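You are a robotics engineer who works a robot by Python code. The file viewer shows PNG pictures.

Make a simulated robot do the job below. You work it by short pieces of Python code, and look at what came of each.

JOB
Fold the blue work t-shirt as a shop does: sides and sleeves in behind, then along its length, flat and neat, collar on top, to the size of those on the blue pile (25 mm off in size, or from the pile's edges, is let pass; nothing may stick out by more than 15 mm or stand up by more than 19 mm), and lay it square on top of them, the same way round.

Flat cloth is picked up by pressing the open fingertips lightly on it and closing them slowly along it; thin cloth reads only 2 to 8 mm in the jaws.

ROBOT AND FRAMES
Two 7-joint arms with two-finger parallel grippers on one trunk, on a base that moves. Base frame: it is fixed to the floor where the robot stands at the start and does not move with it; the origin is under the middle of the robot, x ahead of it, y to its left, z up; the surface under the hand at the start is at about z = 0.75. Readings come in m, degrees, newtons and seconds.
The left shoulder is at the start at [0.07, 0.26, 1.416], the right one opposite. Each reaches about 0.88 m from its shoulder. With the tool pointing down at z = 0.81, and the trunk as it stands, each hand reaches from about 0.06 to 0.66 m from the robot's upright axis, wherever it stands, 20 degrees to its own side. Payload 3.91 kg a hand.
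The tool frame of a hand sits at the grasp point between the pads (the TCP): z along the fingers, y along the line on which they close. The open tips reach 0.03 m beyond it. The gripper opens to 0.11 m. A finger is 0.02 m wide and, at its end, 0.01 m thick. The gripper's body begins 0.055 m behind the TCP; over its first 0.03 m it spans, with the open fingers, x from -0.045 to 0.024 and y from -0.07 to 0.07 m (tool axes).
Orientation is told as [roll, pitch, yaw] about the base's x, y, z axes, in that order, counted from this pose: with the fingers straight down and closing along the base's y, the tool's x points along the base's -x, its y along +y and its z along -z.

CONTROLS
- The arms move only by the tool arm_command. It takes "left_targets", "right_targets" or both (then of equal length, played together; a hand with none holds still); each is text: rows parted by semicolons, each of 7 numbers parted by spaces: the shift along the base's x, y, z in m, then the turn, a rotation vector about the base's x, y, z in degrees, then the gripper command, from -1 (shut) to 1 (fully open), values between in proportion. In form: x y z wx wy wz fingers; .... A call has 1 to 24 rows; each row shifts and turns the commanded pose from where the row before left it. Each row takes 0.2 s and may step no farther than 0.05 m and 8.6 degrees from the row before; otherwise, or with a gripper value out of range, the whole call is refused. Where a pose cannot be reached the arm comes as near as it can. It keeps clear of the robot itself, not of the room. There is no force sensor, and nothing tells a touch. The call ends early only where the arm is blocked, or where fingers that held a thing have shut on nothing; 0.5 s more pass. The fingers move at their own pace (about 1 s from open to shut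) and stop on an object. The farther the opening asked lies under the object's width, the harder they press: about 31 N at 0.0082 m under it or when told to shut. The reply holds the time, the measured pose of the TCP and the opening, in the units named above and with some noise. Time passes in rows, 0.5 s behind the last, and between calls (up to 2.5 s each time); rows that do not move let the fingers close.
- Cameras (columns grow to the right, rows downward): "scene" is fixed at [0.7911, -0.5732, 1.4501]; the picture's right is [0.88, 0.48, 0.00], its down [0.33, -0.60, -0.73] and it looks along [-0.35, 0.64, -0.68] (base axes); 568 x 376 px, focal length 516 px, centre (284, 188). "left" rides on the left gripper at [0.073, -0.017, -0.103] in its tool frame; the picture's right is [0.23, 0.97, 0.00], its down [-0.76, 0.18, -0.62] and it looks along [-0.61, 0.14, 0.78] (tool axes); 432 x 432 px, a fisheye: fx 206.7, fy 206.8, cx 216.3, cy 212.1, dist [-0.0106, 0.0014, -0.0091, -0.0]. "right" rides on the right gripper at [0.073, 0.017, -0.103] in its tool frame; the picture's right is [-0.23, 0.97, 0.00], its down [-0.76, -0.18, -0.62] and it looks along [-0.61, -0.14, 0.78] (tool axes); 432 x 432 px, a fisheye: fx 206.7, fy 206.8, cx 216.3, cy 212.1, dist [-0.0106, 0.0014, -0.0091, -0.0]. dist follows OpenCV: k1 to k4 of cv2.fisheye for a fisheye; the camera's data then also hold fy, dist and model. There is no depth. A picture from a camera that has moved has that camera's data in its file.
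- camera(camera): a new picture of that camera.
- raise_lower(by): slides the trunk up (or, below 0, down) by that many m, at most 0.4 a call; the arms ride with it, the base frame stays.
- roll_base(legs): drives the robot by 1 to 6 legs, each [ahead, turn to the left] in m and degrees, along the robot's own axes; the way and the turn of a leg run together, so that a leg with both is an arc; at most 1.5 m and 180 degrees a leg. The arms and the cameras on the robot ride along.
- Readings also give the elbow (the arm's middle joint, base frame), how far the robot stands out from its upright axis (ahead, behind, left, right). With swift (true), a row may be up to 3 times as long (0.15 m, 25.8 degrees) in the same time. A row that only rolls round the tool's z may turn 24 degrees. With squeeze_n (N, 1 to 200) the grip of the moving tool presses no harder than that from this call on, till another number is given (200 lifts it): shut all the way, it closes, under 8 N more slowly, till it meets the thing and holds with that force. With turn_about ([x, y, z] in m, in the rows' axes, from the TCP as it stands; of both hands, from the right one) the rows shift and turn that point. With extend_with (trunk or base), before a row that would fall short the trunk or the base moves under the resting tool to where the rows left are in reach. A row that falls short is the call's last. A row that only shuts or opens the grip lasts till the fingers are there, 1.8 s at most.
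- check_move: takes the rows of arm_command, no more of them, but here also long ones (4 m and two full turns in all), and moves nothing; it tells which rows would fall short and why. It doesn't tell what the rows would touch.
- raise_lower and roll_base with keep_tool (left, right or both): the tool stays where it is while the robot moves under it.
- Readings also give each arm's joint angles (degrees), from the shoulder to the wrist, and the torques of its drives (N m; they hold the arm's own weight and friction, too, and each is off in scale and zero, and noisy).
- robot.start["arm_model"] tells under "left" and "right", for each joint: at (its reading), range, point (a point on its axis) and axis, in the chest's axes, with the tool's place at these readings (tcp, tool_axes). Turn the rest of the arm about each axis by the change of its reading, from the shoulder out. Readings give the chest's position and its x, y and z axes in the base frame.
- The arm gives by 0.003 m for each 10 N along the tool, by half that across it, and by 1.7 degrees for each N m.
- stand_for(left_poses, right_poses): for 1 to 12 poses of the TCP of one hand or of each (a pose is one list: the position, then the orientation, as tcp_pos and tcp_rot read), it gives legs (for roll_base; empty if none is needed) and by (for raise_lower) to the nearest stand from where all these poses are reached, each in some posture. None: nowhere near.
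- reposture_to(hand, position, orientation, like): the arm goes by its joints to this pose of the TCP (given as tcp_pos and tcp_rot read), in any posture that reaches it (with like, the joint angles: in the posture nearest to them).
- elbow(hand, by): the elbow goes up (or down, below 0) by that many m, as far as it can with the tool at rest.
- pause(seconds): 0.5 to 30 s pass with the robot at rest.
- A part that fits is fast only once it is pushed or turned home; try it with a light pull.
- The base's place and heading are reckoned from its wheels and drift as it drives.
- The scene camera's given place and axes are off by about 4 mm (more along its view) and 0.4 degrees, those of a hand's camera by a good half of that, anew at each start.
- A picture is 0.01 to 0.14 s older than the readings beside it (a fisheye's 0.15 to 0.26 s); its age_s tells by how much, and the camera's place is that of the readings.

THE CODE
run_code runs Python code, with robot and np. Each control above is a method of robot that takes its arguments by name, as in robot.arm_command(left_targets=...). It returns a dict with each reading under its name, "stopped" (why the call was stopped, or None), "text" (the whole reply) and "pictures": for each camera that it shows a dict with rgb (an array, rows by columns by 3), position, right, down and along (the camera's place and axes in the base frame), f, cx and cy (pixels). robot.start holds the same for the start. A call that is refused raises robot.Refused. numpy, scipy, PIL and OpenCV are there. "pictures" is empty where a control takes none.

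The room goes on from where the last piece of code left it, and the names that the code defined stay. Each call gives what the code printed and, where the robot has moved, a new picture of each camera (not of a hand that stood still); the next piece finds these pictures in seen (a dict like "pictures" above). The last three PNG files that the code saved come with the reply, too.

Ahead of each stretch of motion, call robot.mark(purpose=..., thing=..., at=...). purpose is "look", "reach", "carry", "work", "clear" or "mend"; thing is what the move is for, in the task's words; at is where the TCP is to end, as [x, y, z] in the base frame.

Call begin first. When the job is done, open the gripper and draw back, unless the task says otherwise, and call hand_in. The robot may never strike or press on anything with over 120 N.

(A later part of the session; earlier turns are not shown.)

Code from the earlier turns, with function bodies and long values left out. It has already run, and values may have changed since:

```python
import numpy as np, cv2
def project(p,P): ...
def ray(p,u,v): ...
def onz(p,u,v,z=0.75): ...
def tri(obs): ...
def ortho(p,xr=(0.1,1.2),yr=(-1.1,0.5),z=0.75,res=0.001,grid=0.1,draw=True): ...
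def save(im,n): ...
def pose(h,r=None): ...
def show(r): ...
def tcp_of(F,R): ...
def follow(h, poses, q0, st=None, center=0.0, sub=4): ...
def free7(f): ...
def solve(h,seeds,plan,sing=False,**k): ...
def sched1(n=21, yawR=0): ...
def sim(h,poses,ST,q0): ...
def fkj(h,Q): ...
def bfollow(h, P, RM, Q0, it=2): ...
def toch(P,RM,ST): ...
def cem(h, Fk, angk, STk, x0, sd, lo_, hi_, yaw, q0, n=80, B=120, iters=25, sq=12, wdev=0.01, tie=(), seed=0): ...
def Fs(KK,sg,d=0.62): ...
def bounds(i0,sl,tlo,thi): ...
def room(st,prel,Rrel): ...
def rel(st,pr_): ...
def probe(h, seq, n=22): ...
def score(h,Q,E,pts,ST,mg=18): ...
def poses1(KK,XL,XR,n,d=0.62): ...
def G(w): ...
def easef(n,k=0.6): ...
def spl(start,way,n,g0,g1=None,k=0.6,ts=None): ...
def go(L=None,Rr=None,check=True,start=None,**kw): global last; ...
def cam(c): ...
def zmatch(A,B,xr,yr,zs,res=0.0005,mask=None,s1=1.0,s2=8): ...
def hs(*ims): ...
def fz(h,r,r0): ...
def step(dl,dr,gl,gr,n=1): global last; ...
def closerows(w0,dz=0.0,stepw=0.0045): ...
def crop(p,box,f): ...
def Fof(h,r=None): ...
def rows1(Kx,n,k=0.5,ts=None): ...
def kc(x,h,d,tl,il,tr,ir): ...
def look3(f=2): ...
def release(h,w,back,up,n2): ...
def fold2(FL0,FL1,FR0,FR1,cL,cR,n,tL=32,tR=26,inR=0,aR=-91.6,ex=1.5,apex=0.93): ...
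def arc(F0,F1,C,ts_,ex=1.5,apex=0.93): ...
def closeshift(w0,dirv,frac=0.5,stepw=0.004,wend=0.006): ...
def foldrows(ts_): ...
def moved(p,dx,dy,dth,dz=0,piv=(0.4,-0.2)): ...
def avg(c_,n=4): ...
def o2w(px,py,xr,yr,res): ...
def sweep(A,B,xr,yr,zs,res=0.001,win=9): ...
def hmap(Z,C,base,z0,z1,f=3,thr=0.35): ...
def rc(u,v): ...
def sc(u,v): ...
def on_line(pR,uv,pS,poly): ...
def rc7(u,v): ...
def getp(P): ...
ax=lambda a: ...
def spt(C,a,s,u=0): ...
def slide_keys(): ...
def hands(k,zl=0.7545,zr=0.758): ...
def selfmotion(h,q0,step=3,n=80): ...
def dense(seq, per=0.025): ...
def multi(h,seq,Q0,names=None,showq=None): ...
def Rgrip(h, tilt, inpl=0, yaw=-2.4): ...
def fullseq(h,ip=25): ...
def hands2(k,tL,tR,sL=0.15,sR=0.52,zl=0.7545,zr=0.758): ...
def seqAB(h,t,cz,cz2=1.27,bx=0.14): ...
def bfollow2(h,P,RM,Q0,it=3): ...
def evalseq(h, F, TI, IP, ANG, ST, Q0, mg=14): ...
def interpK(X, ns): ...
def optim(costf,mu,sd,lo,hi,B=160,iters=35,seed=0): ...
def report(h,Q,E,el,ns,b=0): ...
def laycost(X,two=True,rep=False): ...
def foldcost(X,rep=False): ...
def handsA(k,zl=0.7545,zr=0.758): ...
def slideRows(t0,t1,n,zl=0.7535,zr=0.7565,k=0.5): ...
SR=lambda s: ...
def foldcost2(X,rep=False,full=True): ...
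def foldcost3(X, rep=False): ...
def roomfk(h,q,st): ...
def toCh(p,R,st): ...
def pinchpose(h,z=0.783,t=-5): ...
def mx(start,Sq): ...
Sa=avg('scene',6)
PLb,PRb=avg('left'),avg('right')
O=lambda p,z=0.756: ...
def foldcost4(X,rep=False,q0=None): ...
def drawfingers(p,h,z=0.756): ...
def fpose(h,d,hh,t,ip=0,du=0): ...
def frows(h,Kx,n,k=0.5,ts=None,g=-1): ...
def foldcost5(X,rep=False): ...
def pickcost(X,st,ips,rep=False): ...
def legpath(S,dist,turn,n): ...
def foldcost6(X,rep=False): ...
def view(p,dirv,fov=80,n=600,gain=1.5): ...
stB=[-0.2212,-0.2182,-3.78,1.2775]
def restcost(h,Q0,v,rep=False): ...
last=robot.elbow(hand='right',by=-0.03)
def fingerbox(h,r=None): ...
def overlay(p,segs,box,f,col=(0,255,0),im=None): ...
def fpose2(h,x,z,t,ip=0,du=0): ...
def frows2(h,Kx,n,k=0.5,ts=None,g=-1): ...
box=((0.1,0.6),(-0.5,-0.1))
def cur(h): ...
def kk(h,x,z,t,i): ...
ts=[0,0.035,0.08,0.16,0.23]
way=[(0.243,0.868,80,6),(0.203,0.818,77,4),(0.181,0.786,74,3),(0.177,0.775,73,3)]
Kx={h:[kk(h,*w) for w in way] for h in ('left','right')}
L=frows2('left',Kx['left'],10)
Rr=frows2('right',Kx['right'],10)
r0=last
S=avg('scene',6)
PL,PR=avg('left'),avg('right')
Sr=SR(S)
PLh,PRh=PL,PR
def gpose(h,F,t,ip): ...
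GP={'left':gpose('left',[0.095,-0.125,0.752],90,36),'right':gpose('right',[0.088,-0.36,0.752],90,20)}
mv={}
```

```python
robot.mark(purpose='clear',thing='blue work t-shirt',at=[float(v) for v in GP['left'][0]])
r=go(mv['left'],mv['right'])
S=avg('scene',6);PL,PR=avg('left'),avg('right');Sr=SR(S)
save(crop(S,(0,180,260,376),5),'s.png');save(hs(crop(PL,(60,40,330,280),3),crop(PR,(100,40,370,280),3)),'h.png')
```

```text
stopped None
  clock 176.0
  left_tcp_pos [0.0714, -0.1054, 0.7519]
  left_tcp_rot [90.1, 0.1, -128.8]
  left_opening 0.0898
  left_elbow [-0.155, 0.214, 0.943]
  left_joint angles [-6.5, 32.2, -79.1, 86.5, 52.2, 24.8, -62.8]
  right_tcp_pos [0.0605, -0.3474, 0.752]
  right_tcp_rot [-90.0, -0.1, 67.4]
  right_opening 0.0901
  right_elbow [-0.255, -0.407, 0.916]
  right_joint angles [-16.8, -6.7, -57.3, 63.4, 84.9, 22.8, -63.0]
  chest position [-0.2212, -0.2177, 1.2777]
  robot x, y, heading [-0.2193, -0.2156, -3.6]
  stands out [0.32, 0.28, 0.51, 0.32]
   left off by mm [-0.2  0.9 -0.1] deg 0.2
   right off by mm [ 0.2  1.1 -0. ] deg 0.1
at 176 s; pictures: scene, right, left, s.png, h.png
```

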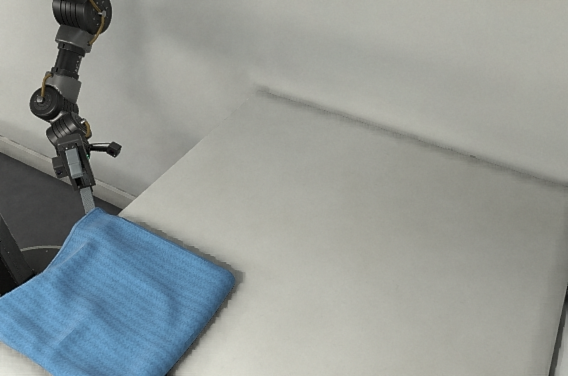

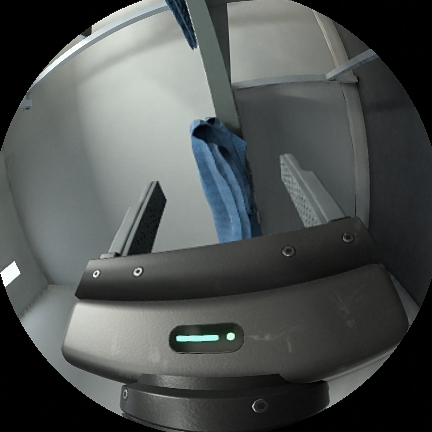

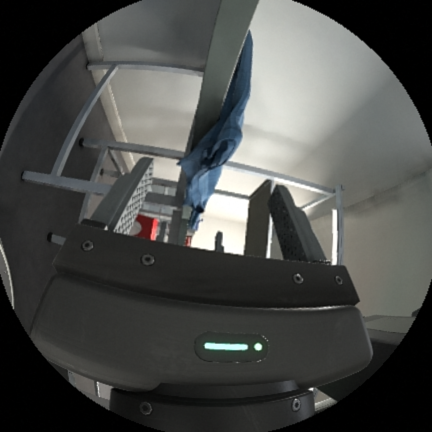

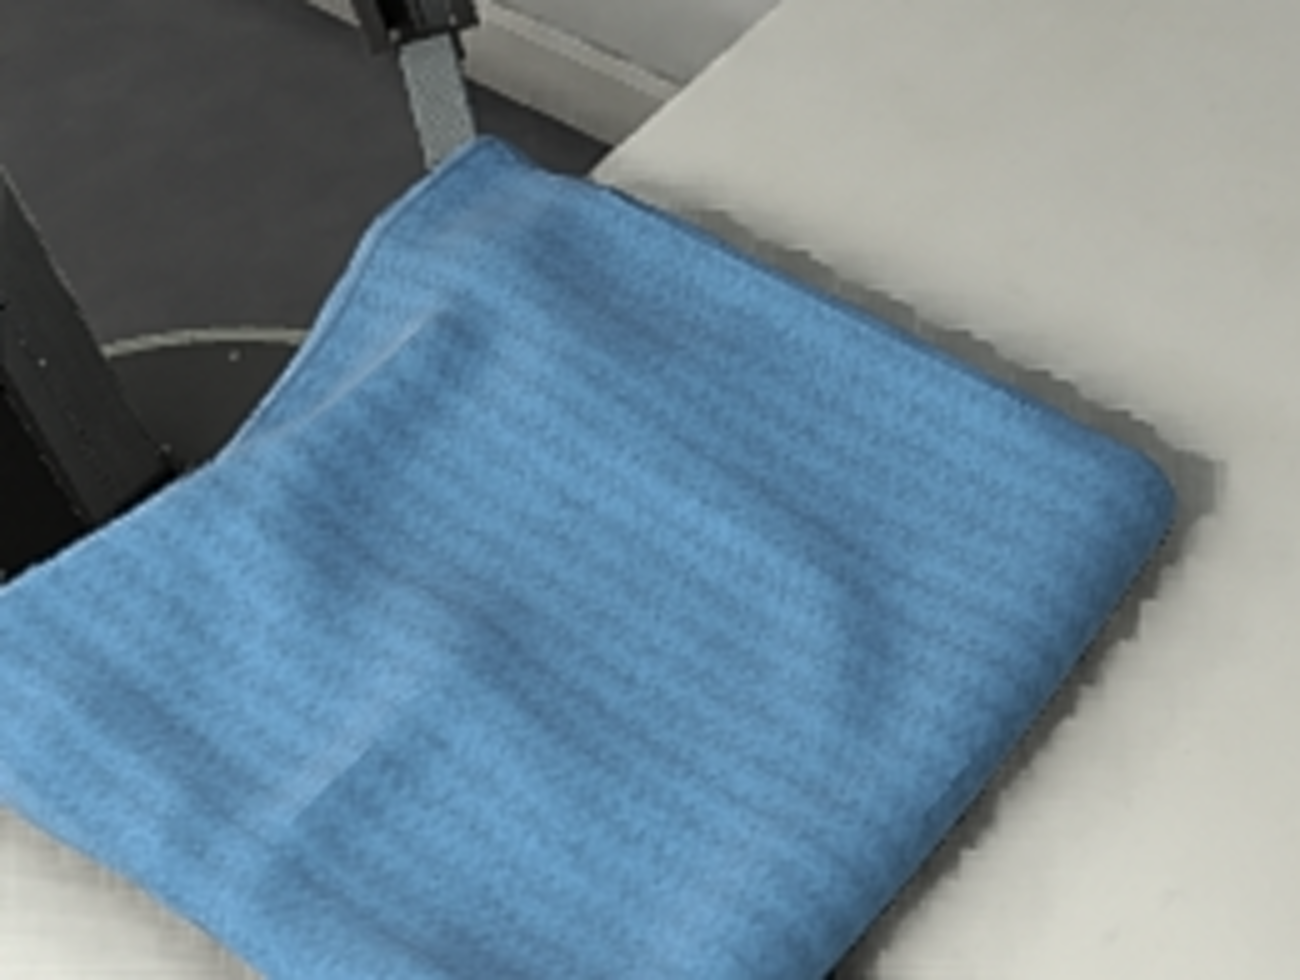

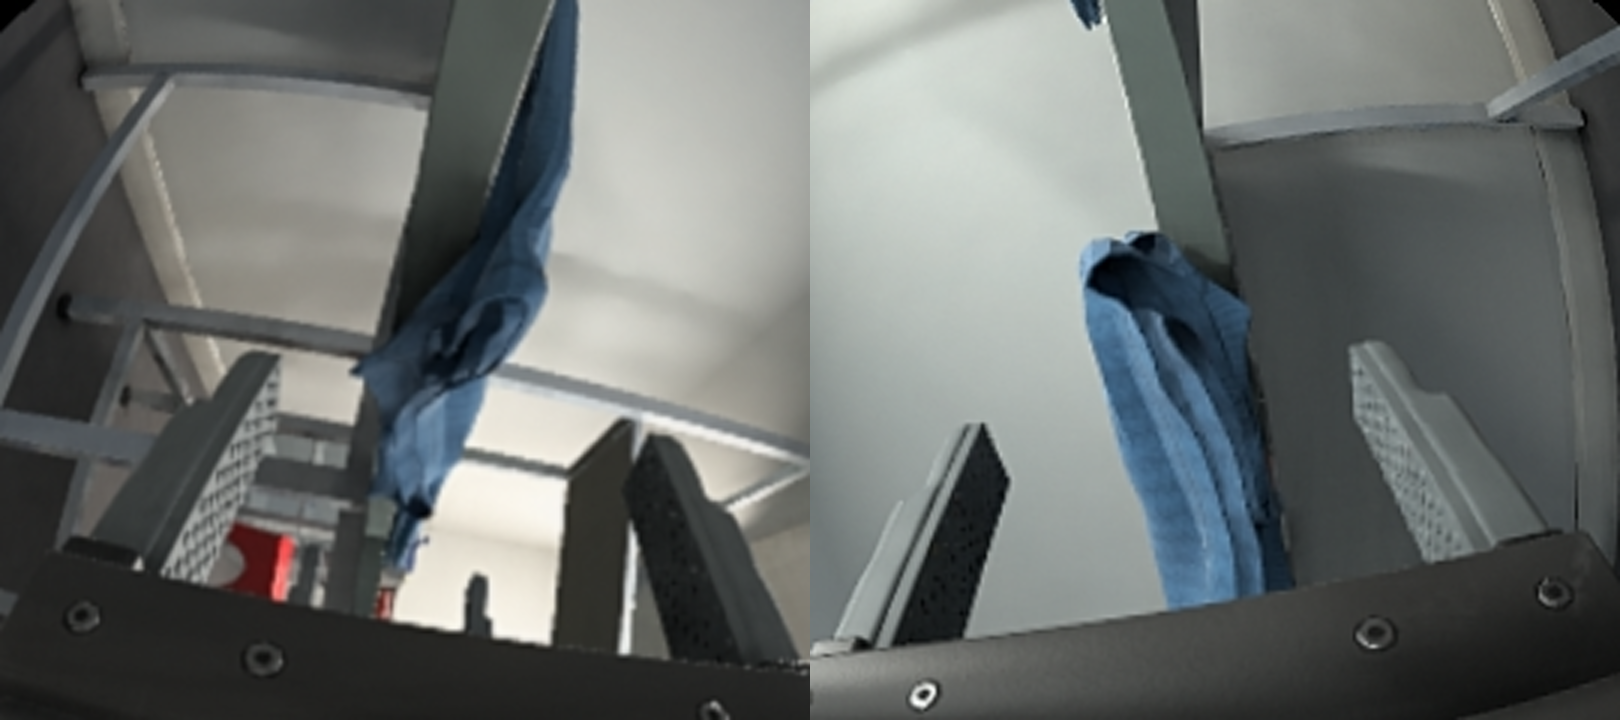

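```python
PL,PR=avg('left',8),avg('right',8);S=avg('scene',8);Sr=SR(S)
def gcrop(p,box,f,gain=1.5,step=10):
    im=(255*(crop(p,box,f)/255.)**(1/gain)).astype(np.uint8)
    for u in range(-(-box[0]//step)*step,box[2],step): cv2.line(im,(int((u-box[0]+0.5)*f),0),(int((u-box[0]+0.5)*f),6),(255,0,0),1);cv2.putText(im,str(u),(int((u-box[0]+0.5)*f)+2,16),0,0.4,(255,0,0),1)
    for v in range(-(-box[1]//step)*step,box[3],step): cv2.line(im,(0,int((v-box[1]+0.5)*f)),(6,int((v-box[1]+0.5)*f)),(255,0,0),1);cv2.putText(im,str(v),(8,int((v-box[1]+0.5)*f)+4),0,0.4,(255,0,0),1)
    return im
save(hs(gcrop(PL,(165,90,265,230),7),gcrop(PR,(175,105,275,245),7)),'h.png')
save(hs(gcrop(PLh,(115,130,215,250),7),gcrop(PRh,(225,115,325,235),7)),'h0.png')
save(ortho(Sr,(0.08,0.55),(-0.5,-0.1),0.76,0.0005,grid=0.05),'o.png')
```

```text
at 176 s; pictures: h.png, h0.png, o.png
```

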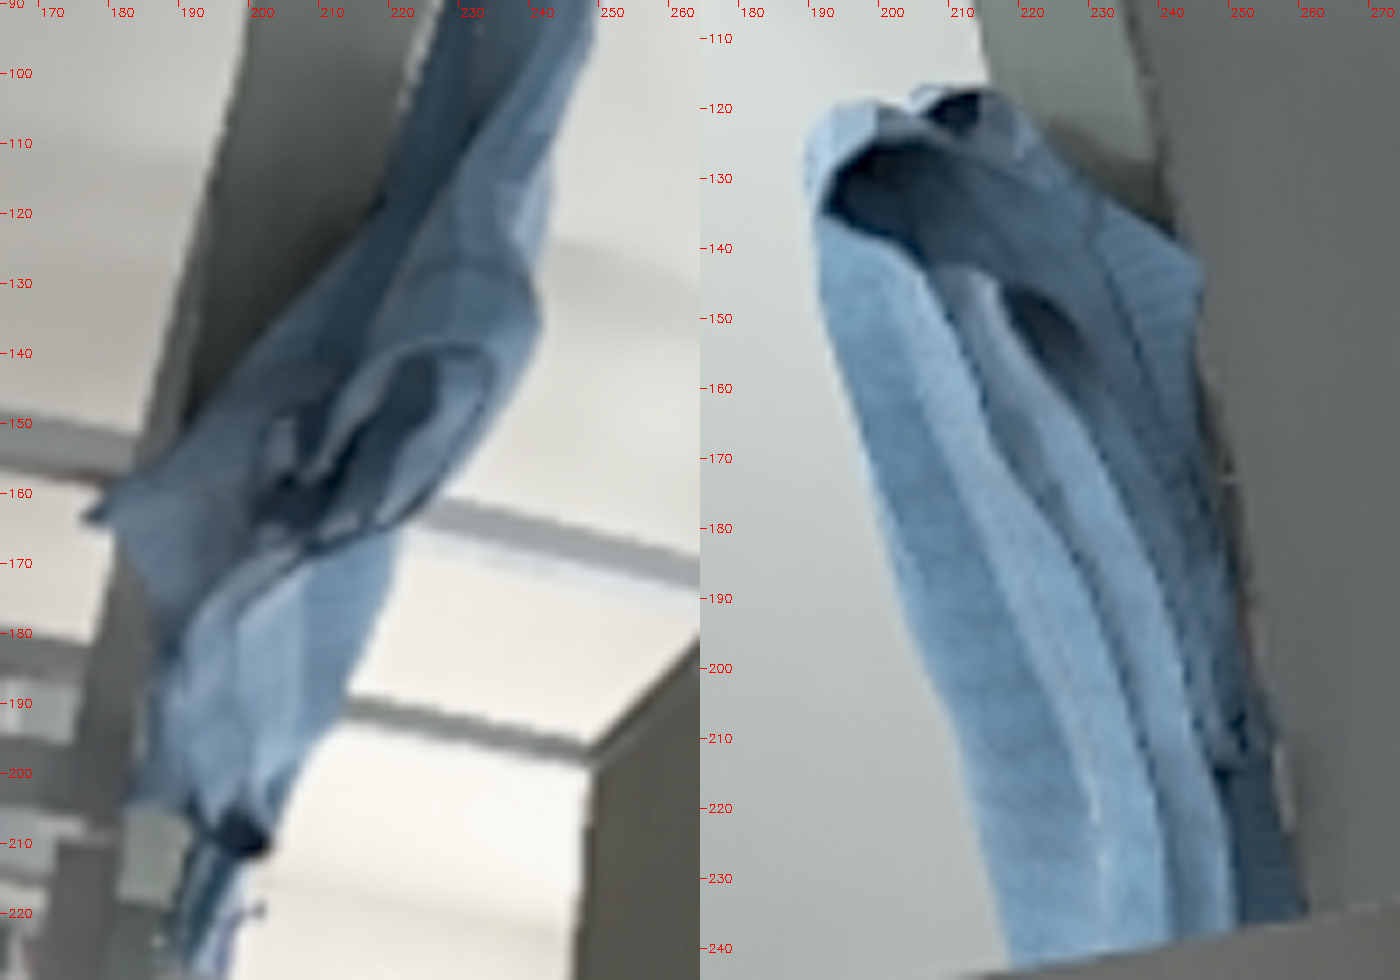

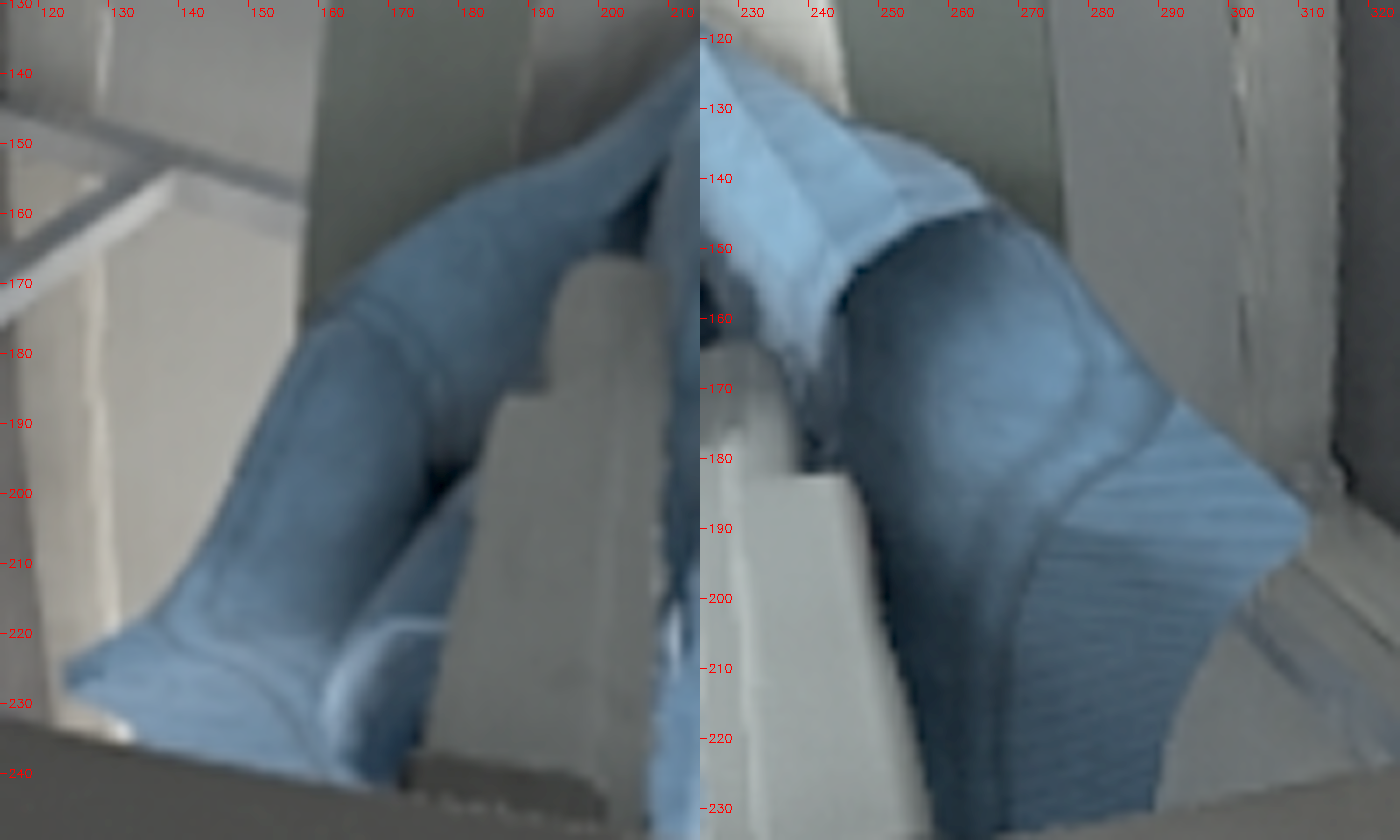

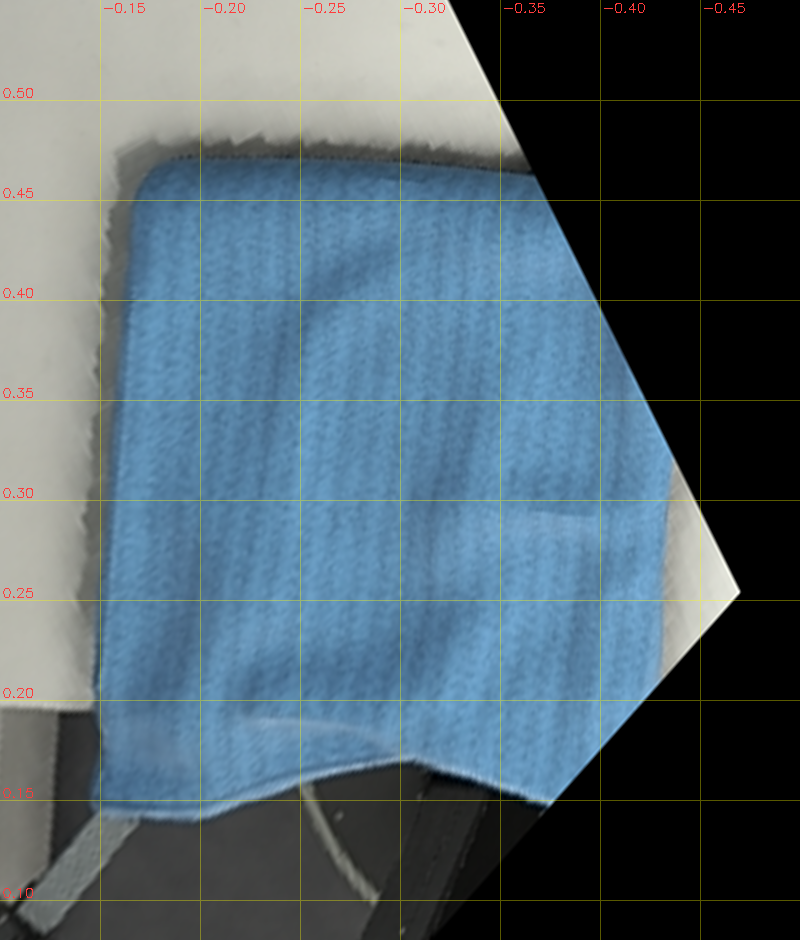

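```python
def T_(nm,obs): X,e=tri(obs);print(nm,X.round(4),np.round(np.array(e)*1e3,1));return X
T_('L hem corner',[(Sr,97,207.2),(PL,233,139)])
T_('L collar pt',[(PLh,124,226),(PL,177,163)])
T_('R collar pt',[(PRh,311,190),(PR,246,143)])
T_('R collar pt',[(PL,183,204),(PR,246,143)])
T_('L collar pt',[(PL,177,163),(PR,259,232)])
T_('R shoulder',[(PRh,265,144),(PR,221,124)])
T_('L shoulder',[(PLh,165,173),(PL,200,138)])
T_('R hem corner',[(PL,201,208),(PR,199,125)])
T_('R hem inner crease',[(PL,195,190),(PR,213,143)])
def ony(p,u,v,y): d=ray(p,u,v);o=np.asarray(p['position']);return o+d*(y-o[1])/d[1]
print('L shoulder on y',ony(PLh,165,173,-0.172),' R',ony(PRh,265,144,-0.411))
# table edge: top and bottom lines seen by the held-hem views
for nm,p,pts_ in (('L top',PLh,[(189,150),(190.5,133)]),('R top',PRh,[(245,130),(243,116)])):
    print(nm,[onz(p,u,v,0.751).round(4) for u,v in pts_])
def onx(p,u,v,xf):
    d=ray(p,u,v);o=np.asarray(p['position']);t=0.1
    for i in range(20): X=o+d*t;t=(xf(X[1])-o[0])/d[0]
    return (o+d*t).round(4)
edge=lambda y:0.184+0.05*(y+0.29)
print([onx(PL,u,v,edge) for u,v in ((223,100),(197.5,100))],[onx(PR,u,v,edge) for u,v in ((214.5,110),(236,110))])
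print(PL['position'],PR['position'])
```

```text
L hem corner [ 0.1518 -0.1504  0.7649] [0.8 0.8]
L collar pt [ 0.1521 -0.2397  0.709 ] [2.8 2.8]
R collar pt [ 0.1276 -0.3807  0.7234] [1.3 1.3]
R collar pt [ 0.1358 -0.3819  0.7234] [1.6 1.6]
L collar pt [ 0.172  -0.2755  0.7147] [8.5 8.5]
R shoulder [ 0.1538 -0.4078  0.7414] [0.5 0.5]
L shoulder [ 0.1693 -0.1858  0.7354] [2.8 2.8]
R hem corner [ 0.1413 -0.4095  0.763 ] [0.4 0.4]
R hem inner crease [ 0.1714 -0.3905  0.7497] [6. 6.]
L shoulder on y [ 0.15515075 -0.172       0.7455246 ]  R [ 0.14703807 -0.411       0.7443695 ]
L top [array([ 0.1778, -0.1633,  0.751 ]), array([ 0.1753, -0.1492,  0.751 ])]
R top [array([ 0.1584, -0.4194,  0.751 ]), array([ 0.157, -0.429,  0.751])]
[array([ 0.1914, -0.1416,  0.7481]), array([ 0.191 , -0.1493,  0.7224])] [array([ 0.177 , -0.4291,  0.7462]), array([ 0.1773, -0.4239,  0.7222])]
[0.0368 0.016  0.735 ] [-0.0628 -0.3746  0.7342]
at 176 s; pictures: none, as the robot has not moved
```

```python
def blue(p):
    a=p['rgb'].astype(float);return (a[...,2]-a[...,0])/(a.sum(2)/3+20)
bl=blue(PL)
for v in range(30,150,8):
    row=bl[v,200:270];k=np.where(row>0.2)[0]
    if len(k): print(v,200+k.min(),200+k.max(),'top',ony(PL,200+k.max()+0.5,v,-0.168).round(3),'low',ony(PL,200+k.min()-0.5,v,-0.165).round(3))
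def leftedge(Sx,z,xs):
    o=ortho(Sx,(0.1,0.5),(-0.3,-0.1),z,0.0005,draw=False).astype(float);b=(o[...,2]-o[...,0])/(o.sum(2)/3+20);out=[]
    for x in xs:
        r_=int((0.5-x)/0.0005);k=np.where(b[r_-2:r_+3].mean(0)>0.28)[0];out.append(round(-0.1-k[0]*0.0005,4) if len(k) else None)
    return out
xs=[0.155,0.17,0.2,0.23,0.26,0.3,0.35,0.4,0.44]
print(xs);print('bottom half earlier z=.758',leftedge(SR(Sa),0.758,xs));print('now z=.770',leftedge(Sr,0.770,xs));print('now z=.775',leftedge(Sr,0.775,xs))
save(hs(ortho(SR(Sa),(0.1,0.5),(-0.3,-0.1),0.758,0.0005,grid=0.05),ortho(Sr,(0.1,0.5),(-0.3,-0.1),0.772,0.0005,grid=0.05),gcrop(PL,(170,20,270,180),5)),'o.png')
```

```text
38 246 250 top [ 0.405 -0.168  0.777] low [ 0.393 -0.165  0.768]
46 244 251 top [ 0.373 -0.168  0.78 ] low [ 0.359 -0.165  0.766]
54 241 251 top [ 0.344 -0.168  0.781] low [ 0.329 -0.165  0.763]
62 239 250 top [ 0.318 -0.168  0.78 ] low [ 0.304 -0.165  0.762]
70 236 250 top [ 0.296 -0.168  0.781] low [ 0.281 -0.165  0.759]
78 233 249 top [ 0.275 -0.168  0.781] low [ 0.261 -0.165  0.757]
86 230 249 top [ 0.257 -0.168  0.781] low [ 0.243 -0.165  0.755]
94 227 249 top [ 0.241 -0.168  0.782] low [ 0.226 -0.165  0.753]
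102 224 246 top [ 0.224 -0.168  0.779] low [ 0.211 -0.165  0.751]
110 221 243 top [ 0.209 -0.168  0.776] low [ 0.197 -0.165  0.749]
118 219 242 top [ 0.196 -0.168  0.776] low [ 0.185 -0.165  0.749]
126 213 241 top [ 0.184 -0.168  0.776] low [ 0.172 -0.165  0.744]
134 205 241 top [ 0.172 -0.168  0.777] low [ 0.159 -0.165  0.737]
142 200 239 top [ 0.161 -0.168  0.776] low [ 0.148 -0.165  0.734]
[0.155, 0.17, 0.2, 0.23, 0.26, 0.3, 0.35, 0.4, 0.44]
bottom half earlier z=.758 [np.float64(-0.173), np.float64(-0.169), np.float64(-0.1685), np.float64(-0.1695), np.float64(-0.171), np.float64(-0.1745), np.float64(-0.178), np.float64(-0.179), np.float64(-0.1785)]
now z=.770 [np.float64(-0.1545), np.float64(-0.153), np.float64(-0.155), np.float64(-0.155), np.float64(-0.1565), np.float64(-0.1605), np.float64(-0.164), np.float64(-0.168), np.float64(-0.172)]
now z=.775 [np.float64(-0.18), np.float64(-0.1555), np.float64(-0.1595), np.float64(-0.158), np.float64(-0.1595), np.float64(-0.1635), np.float64(-0.1665), np.float64(-0.171), np.float64(-0.175)]
at 176 s; pictures: o.png
```

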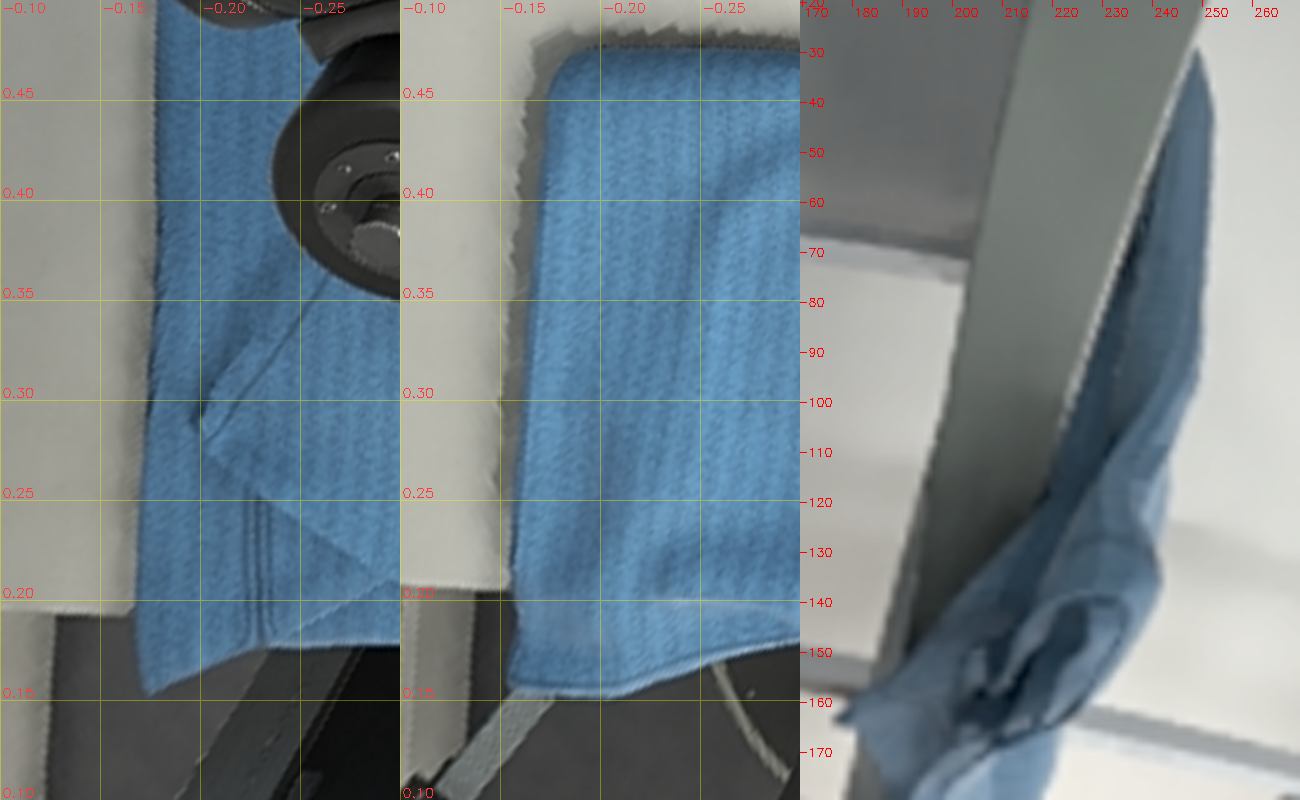

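```python
def front(p,x0,yr,zr,res=0.00015,gain=1.6,grid=0.01):
    ys=np.arange(yr[1],yr[0],-res);zs=np.arange(zr[1],zr[0],-res);Y,Z=np.meshgrid(ys,zs)
    u,v=project(p,np.stack([x0+0.05*(Y+0.29),Y,Z],-1));im=cv2.remap(p['rgb'],u.astype(np.float32),v.astype(np.float32),cv2.INTER_CUBIC)
    im=(255*(im/255.)**(1/gain)).astype(np.uint8);ov=im.copy()
    for y in np.arange(np.ceil(yr[0]/grid)*grid,yr[1],grid):
        c=int((yr[1]-y)/res);cv2.line(ov,(c,0),(c,im.shape[0]),(255,255,0),1)
    for z in np.arange(np.ceil(zr[0]/grid)*grid,zr[1],grid):
        r_=int((zr[1]-z)/res);cv2.line(ov,(0,r_),(im.shape[1],r_),(255,255,0),1)
    im=cv2.addWeighted(im,0.8,ov,0.2,0)
    for y in np.arange(np.ceil(yr[0]/grid)*grid,yr[1],grid): cv2.putText(im,f'{-y*1e3:.0f}',(int((yr[1]-y)/res)+2,12),0,0.4,(255,0,0),1)
    for z in np.arange(np.ceil(zr[0]/grid)*grid,zr[1],grid): cv2.putText(im,f'{z*1e3:.0f}',(2,int((zr[1]-z)/res)-2),0,0.4,(255,0,0),1)
    return im
PR=avg('right',16)
save(front(PR,0.146,(-0.45,-0.24),(0.70,0.80)),'f.png')
print(PR['position'])
```

```text
[-0.0628 -0.3746  0.7342]
at 176 s; pictures: f.png
```

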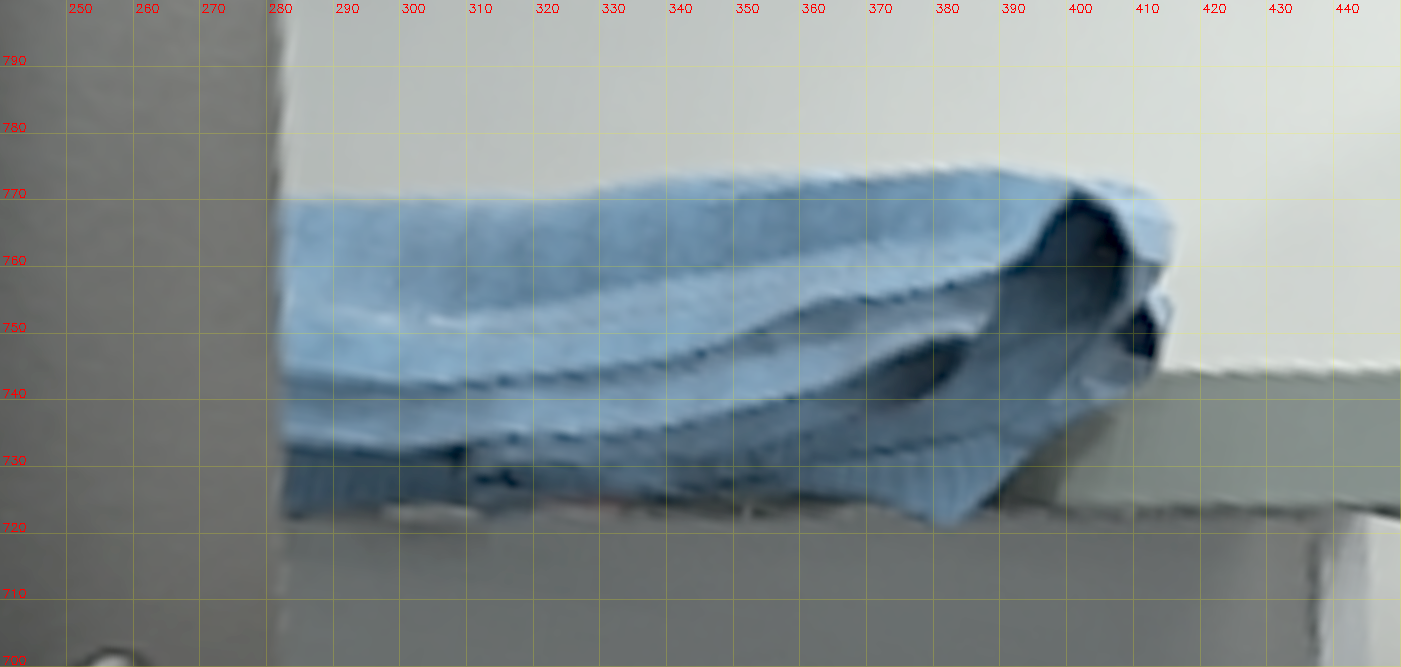

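```python
PL,PR=avg('left',8),avg('right',8)
def ov(p,h,box,f=8,r=None): return overlay(p,fingerbox(h,r),box,f,im=gcrop(p,box,f))
save(np.vstack([hs(ov(PL,'left',(120,145,170,195)),ov(PL,'left',(255,170,305,220)),ov(PR,'right',(130,170,180,220)),ov(PR,'right',(265,143,315,193)))]),'f.png')
for q in selfmotion('right',np.clip(last['right_joint angles'],-999,83.5),3,40)[::3]: print(q.round().astype(int),roomfk('right',q,stB)[2][3].round(3))
```

```text
[-17  -7 -57  63  84  23 -63] [-0.256 -0.406  0.916]
[-19  -8 -52  66  79  27 -66] [-0.266 -0.401  0.92 ]
[-21  -9 -48  68  74  31 -68] [-0.277 -0.394  0.924]
[-23 -10 -43  69  68  34 -72] [-0.286 -0.387  0.929]
[-25 -11 -38  71  62  37 -75] [-0.295 -0.379  0.935]
[-27 -13 -34  73  56  39 -78] [-0.303 -0.371  0.94 ]
[-28 -15 -30  74  50  41 -82] [-0.309 -0.363  0.946]
[-30 -16 -26  76  44  43 -86] [-0.315 -0.354  0.951]
[-31 -18 -22  77  37  44 -90] [-0.319 -0.345  0.957]
[-32 -20 -18  78  31  46 -94] [-0.322 -0.336  0.963]
[-33 -21 -14  79  24  46 -97] [-0.324 -0.327  0.968]
at 176 s; pictures: f.png
```

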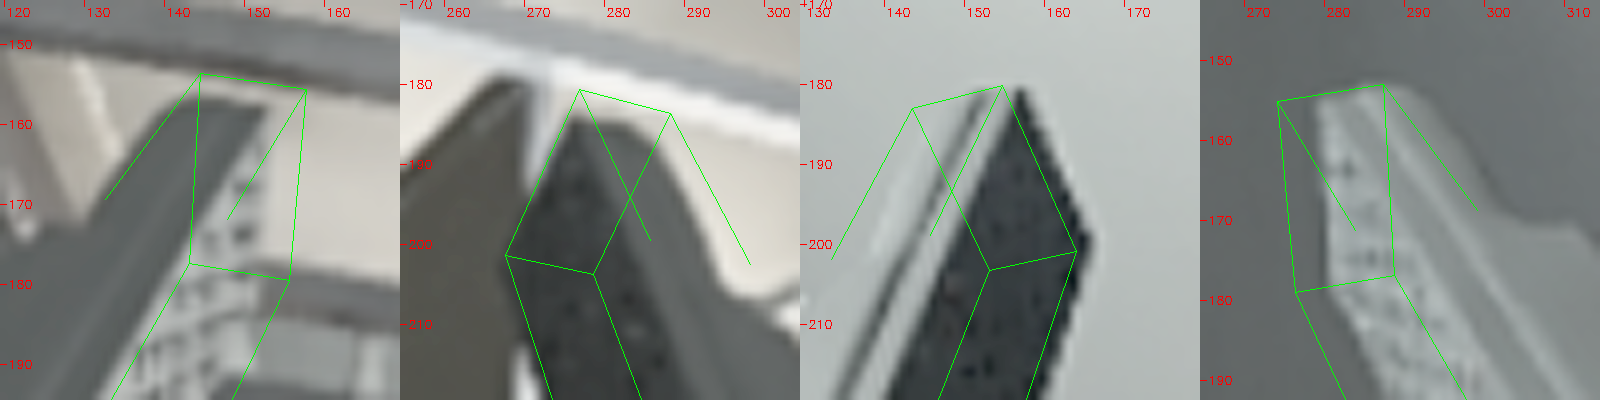

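```python
OFF={'left':(-2.5,1.5),'right':(3.2,-0.4)}
def cal(p,h):
    q=dict(p);q['cx']=p['cx']+OFF[h][0];q['cy']=p['cy']+OFF[h][1];return q
for nm,p,pts_ in (('L top',cal(PLh,'left'),[(189,150),(190.5,133)]),('R top',cal(PRh,'right'),[(245,130),(243,116)])):
    print(nm,np.round(p['position'],3),[onz(p,u,v,0.751).round(4) for u,v in pts_])
edge=lambda y:0.180+0.055*(y+0.29)
print([onx(cal(PL,'left'),u,v,edge) for u,v in ((223,100),(197.5,100))],[onx(cal(PR,'right'),u,v,edge) for u,v in ((214.5,110),(236,110))])
o=ortho(cal(PRb,'right'),(0.1,0.3),(-0.5,-0.1),0.751,0.0003,grid=0.02)
save(np.vstack([o,ortho(Sr,(0.1,0.3),(-0.5,-0.1),0.751,0.0003,grid=0.02)]),'o.png')
q0=selfmotion('right',np.clip(last['right_joint angles'],-999,83.5),3,40)
for j in (0,9,15):
    seq=[gpose('right',[0.167,-0.383,0.748],90,22),gpose('right',[0.167,-0.397,0.718],90,22),gpose('right',[0.167,-0.397,0.759],90,22),gpose('right',[0.22,-0.40,0.87],90,22),gpose('right',[0.3,-0.40,1.0],85,22),gpose('right',[0.3,-0.40,1.13],80,22)]
    sim('right',seq,[stB]*5+[stB[:3]+[1.43]],q0[j])
```

```text
L top [ 0.057 -0.095  0.796] [array([ 0.1823, -0.164 ,  0.751 ]), array([ 0.1794, -0.1495,  0.751 ])]
R top [ 0.04  -0.457  0.798] [array([ 0.1642, -0.418 ,  0.751 ]), array([ 0.1624, -0.428 ,  0.751 ])]
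[array([ 0.1885, -0.1356,  0.7498]), array([ 0.1881, -0.1431,  0.7249])] [array([ 0.1724, -0.4285,  0.7496]), array([ 0.1727, -0.4232,  0.726 ])]
r [ 0.14 -0.37  0.75] -3 [ -9  -7 -53  61  80  18 -64] err 0 margin 4 el [-0.2  -0.41  0.91] rel [ 0.03 -0.19 -0.37]
r [ 0.14 -0.38  0.72] -3 [ -7 -10 -47  49  79  22 -56] err 0 margin 5 el [-0.19 -0.4   0.91] rel [ 0.05 -0.17 -0.37]
r [ 0.14 -0.38  0.76] -3 [ -9  -3 -55  67  80  14 -67] err 0 margin 4 el [-0.21 -0.43  0.9 ] rel [ 0.03 -0.21 -0.37]
r [ 0.19 -0.39  0.87] -3 [ -4   2 -60  95  81   2 -92] err 0 margin 3 el [-0.18 -0.47  0.9 ] rel [ 0.06 -0.25 -0.38]
r [ 0.27 -0.39  1.  ] -3 [   8   -4  -54  114   82  -16 -123] err 0 margin 2 el [-0.09 -0.44  0.91] rel [ 0.14 -0.21 -0.37]
r [ 0.27 -0.39  1.13] -3 [   8   -5  -53  113   83  -19 -125] err 0 margin 1 el [-0.1  -0.43  1.06] rel [ 0.14 -0.2  -0.37]
r [ 0.14 -0.37  0.75] -3 [-14 -11 -38  66  66  28 -73] err 0 margin 12 el [-0.23 -0.39  0.91] rel [ 0.   -0.17 -0.36]
r [ 0.14 -0.38  0.72] -3 [-12 -12 -33  57  65  33 -66] err 0 margin 11 el [-0.21 -0.38  0.91] rel [ 0.02 -0.16 -0.36]
r [ 0.14 -0.38  0.76] -3 [-15  -8 -40  72  66  25 -75] err 0 margin 15 el [-0.24 -0.41  0.91] rel [-0.   -0.19 -0.37]
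r [ 0.19 -0.39  0.87] -3 [-12  -3 -46  98  66   9 -96] err 0 margin 18 el [-0.22 -0.44  0.9 ] rel [ 0.01 -0.22 -0.37]
r [ 0.27 -0.39  1.  ] -3 [   1  -10  -43  115   68  -12 -125] err 0 margin 13 el [-0.13 -0.4   0.91] rel [ 0.1  -0.17 -0.37]
r [ 0.27 -0.39  1.13] -3 [   1  -11  -42  114   69  -15 -127] err 0 margin 12 el [-0.14 -0.39  1.06] rel [ 0.1  -0.17 -0.37]
r [ 0.14 -0.37  0.75] -3 [-17 -14 -30  70  55  34 -80] err 0 margin 9 el [-0.24 -0.37  0.92] rel [-0.01 -0.16 -0.36]
r [ 0.14 -0.38  0.72] -3 [-15 -15 -25  61  54  38 -74] err 0 margin 8 el [-0.23 -0.37  0.92] rel [ 0.01 -0.15 -0.36]
r [ 0.14 -0.38  0.76] -3 [-18 -11 -31  75  55  30 -81] err 0 margin 12 el [-0.25 -0.39  0.92] rel [-0.02 -0.17 -0.36]
r [ 0.19 -0.39  0.87] -3 [ -16   -8  -38   99   55   13 -100] err 0 margin 15 el [-0.24 -0.41  0.91] rel [-0.01 -0.19 -0.36]
r [ 0.27 -0.39  1.  ] -3 [  -3  -16  -36  116   58  -10 -127] err 0 margin 7 el [-0.16 -0.36  0.92] rel [ 0.07 -0.14 -0.36]
r [ 0.27 -0.39  1.13] -3 [  -4  -17  -35  115   59  -13 -129] err 0 margin 6 el [-0.16 -0.36  1.07] rel [ 0.07 -0.13 -0.36]
at 176 s; pictures: o.png
```

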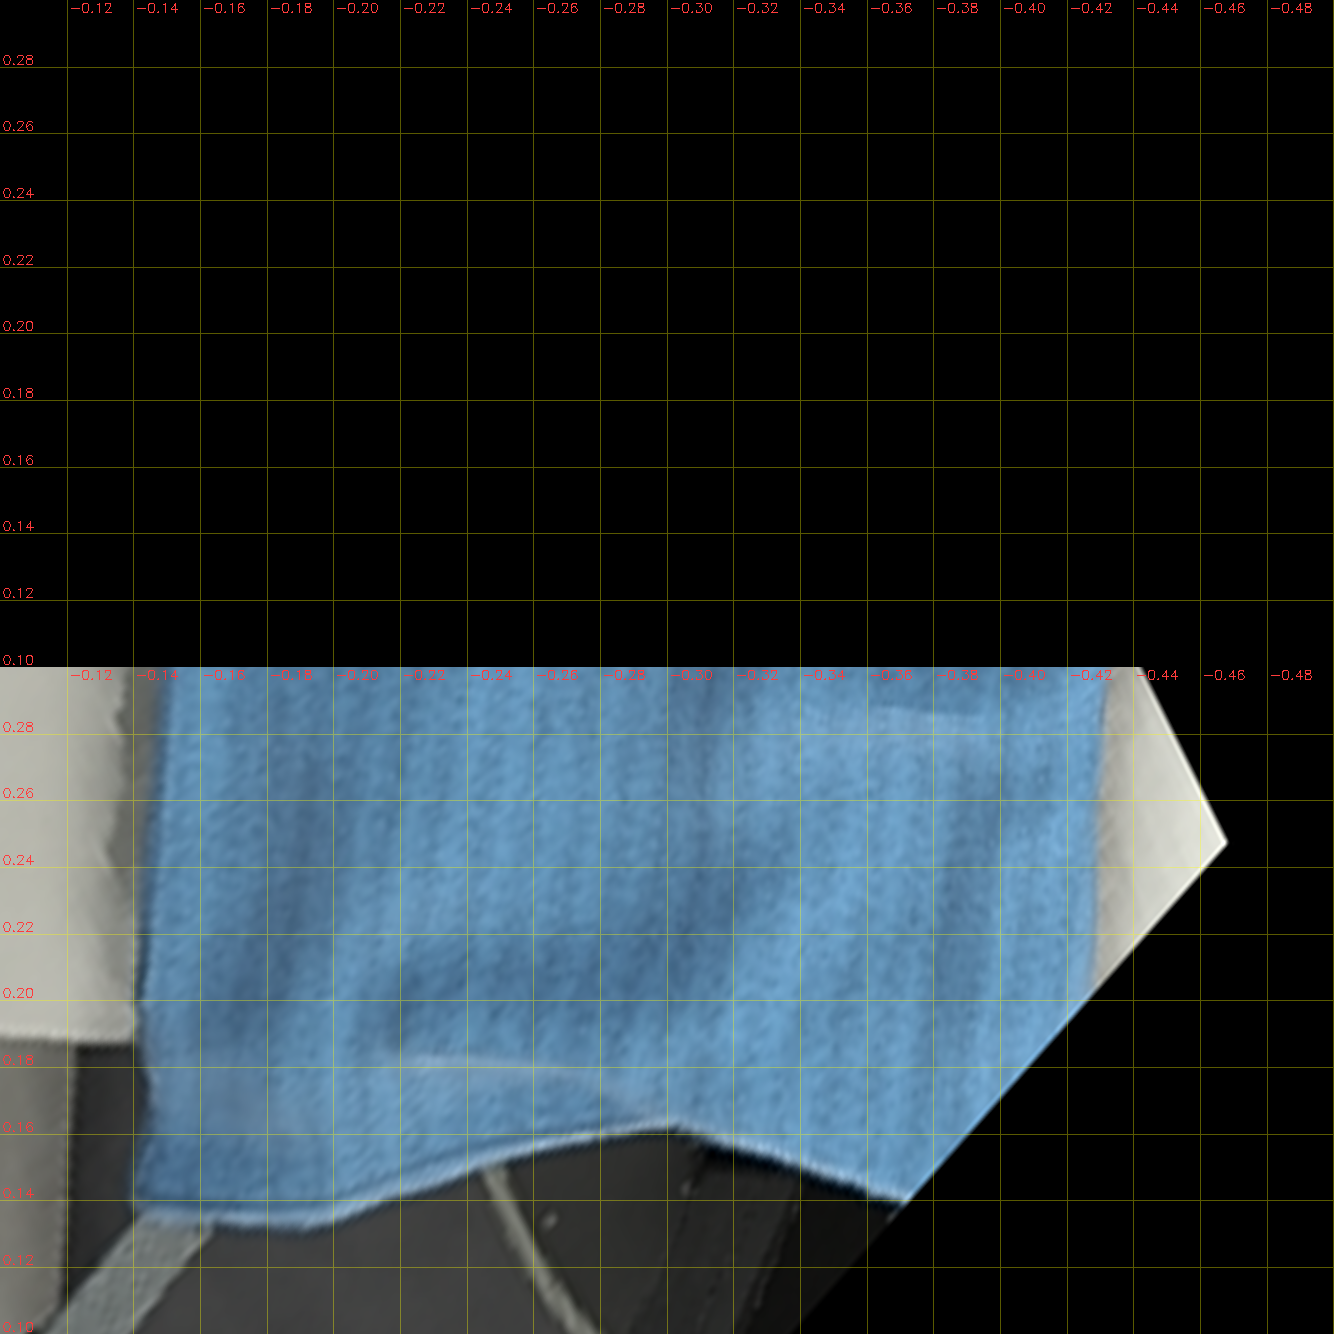

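```python
last=robot.elbow(hand='right',by=0.012);show(last)
Sq0=SR(avg('scene',6));PL0=avg('left')
robot.mark(purpose='reach',thing='blue work t-shirt',at=[0.135,-0.385,0.759])
g9=G(0.09)
Rr=spl(pose('right'),[gpose('right',[0.135,-0.372,0.749],90,21),gpose('right',[0.162,-0.380,0.742],90,22),gpose('right',[0.163,-0.381,0.719],90,22)],10,g9,ts=[0,0.4,0.7,1])
print(follow('right',[x[:2] for x in Rr],last['right_joint angles'],stB)[-1][0].round())
r=go(None,Rr)
PR1=avg('right');Sq1=SR(avg('scene',6))
print(leftedge(Sq0,0.772,xs));print(leftedge(Sq1,0.772,xs))
save(gcrop(PR1,(110,90,330,250),5),'f.png')
```

```text
stopped None
  clock 176.5
  left_tcp_pos [0.0713, -0.1055, 0.752]
  left_tcp_rot [90.0, 0.1, -128.7]
  left_opening 0.0898
  left_elbow [-0.155, 0.214, 0.943]
  left_joint angles [-6.5, 32.2, -79.1, 86.6, 52.2, 24.8, -62.8]
  right_tcp_pos [0.0606, -0.3475, 0.7521]
  right_tcp_rot [-90.0, -0.1, 67.4]
  right_opening 0.0901
  right_elbow [-0.255, -0.407, 0.916]
  right_joint angles [-16.8, -6.7, -57.3, 63.5, 84.8, 22.8, -63.0]
  chest position [-0.2212, -0.218, 1.2777]
  robot x, y, heading [-0.2193, -0.2156, -3.6]
  stands out [0.32, 0.28, 0.51, 0.32]
[ -7. -12. -46.  47.  79.  25. -56.]
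NOT RUN: right hand would fall short: row 7, 8, 9, 10 (row 7: the arm would meet the robot's body; short by 0.006 m and 0.0 degrees; the last pose is in reach with the trunk moved by -0.05 m; with extend_with the robot looks for a place from which the rows are in reach)
[np.float64(-0.162), np.float64(-0.154), np.float64(-0.1575), np.float64(-0.1565), np.float64(-0.1575), np.float64(-0.1615), np.float64(-0.165), np.float64(-0.169), np.float64(-0.1735)]
[np.float64(-0.1615), np.float64(-0.154), np.float64(-0.157), np.float64(-0.1565), np.float64(-0.1575), np.float64(-0.1615), np.float64(-0.165), np.float64(-0.169), np.float64(-0.1735)]
at 177 s; pictures: scene, f.png
```

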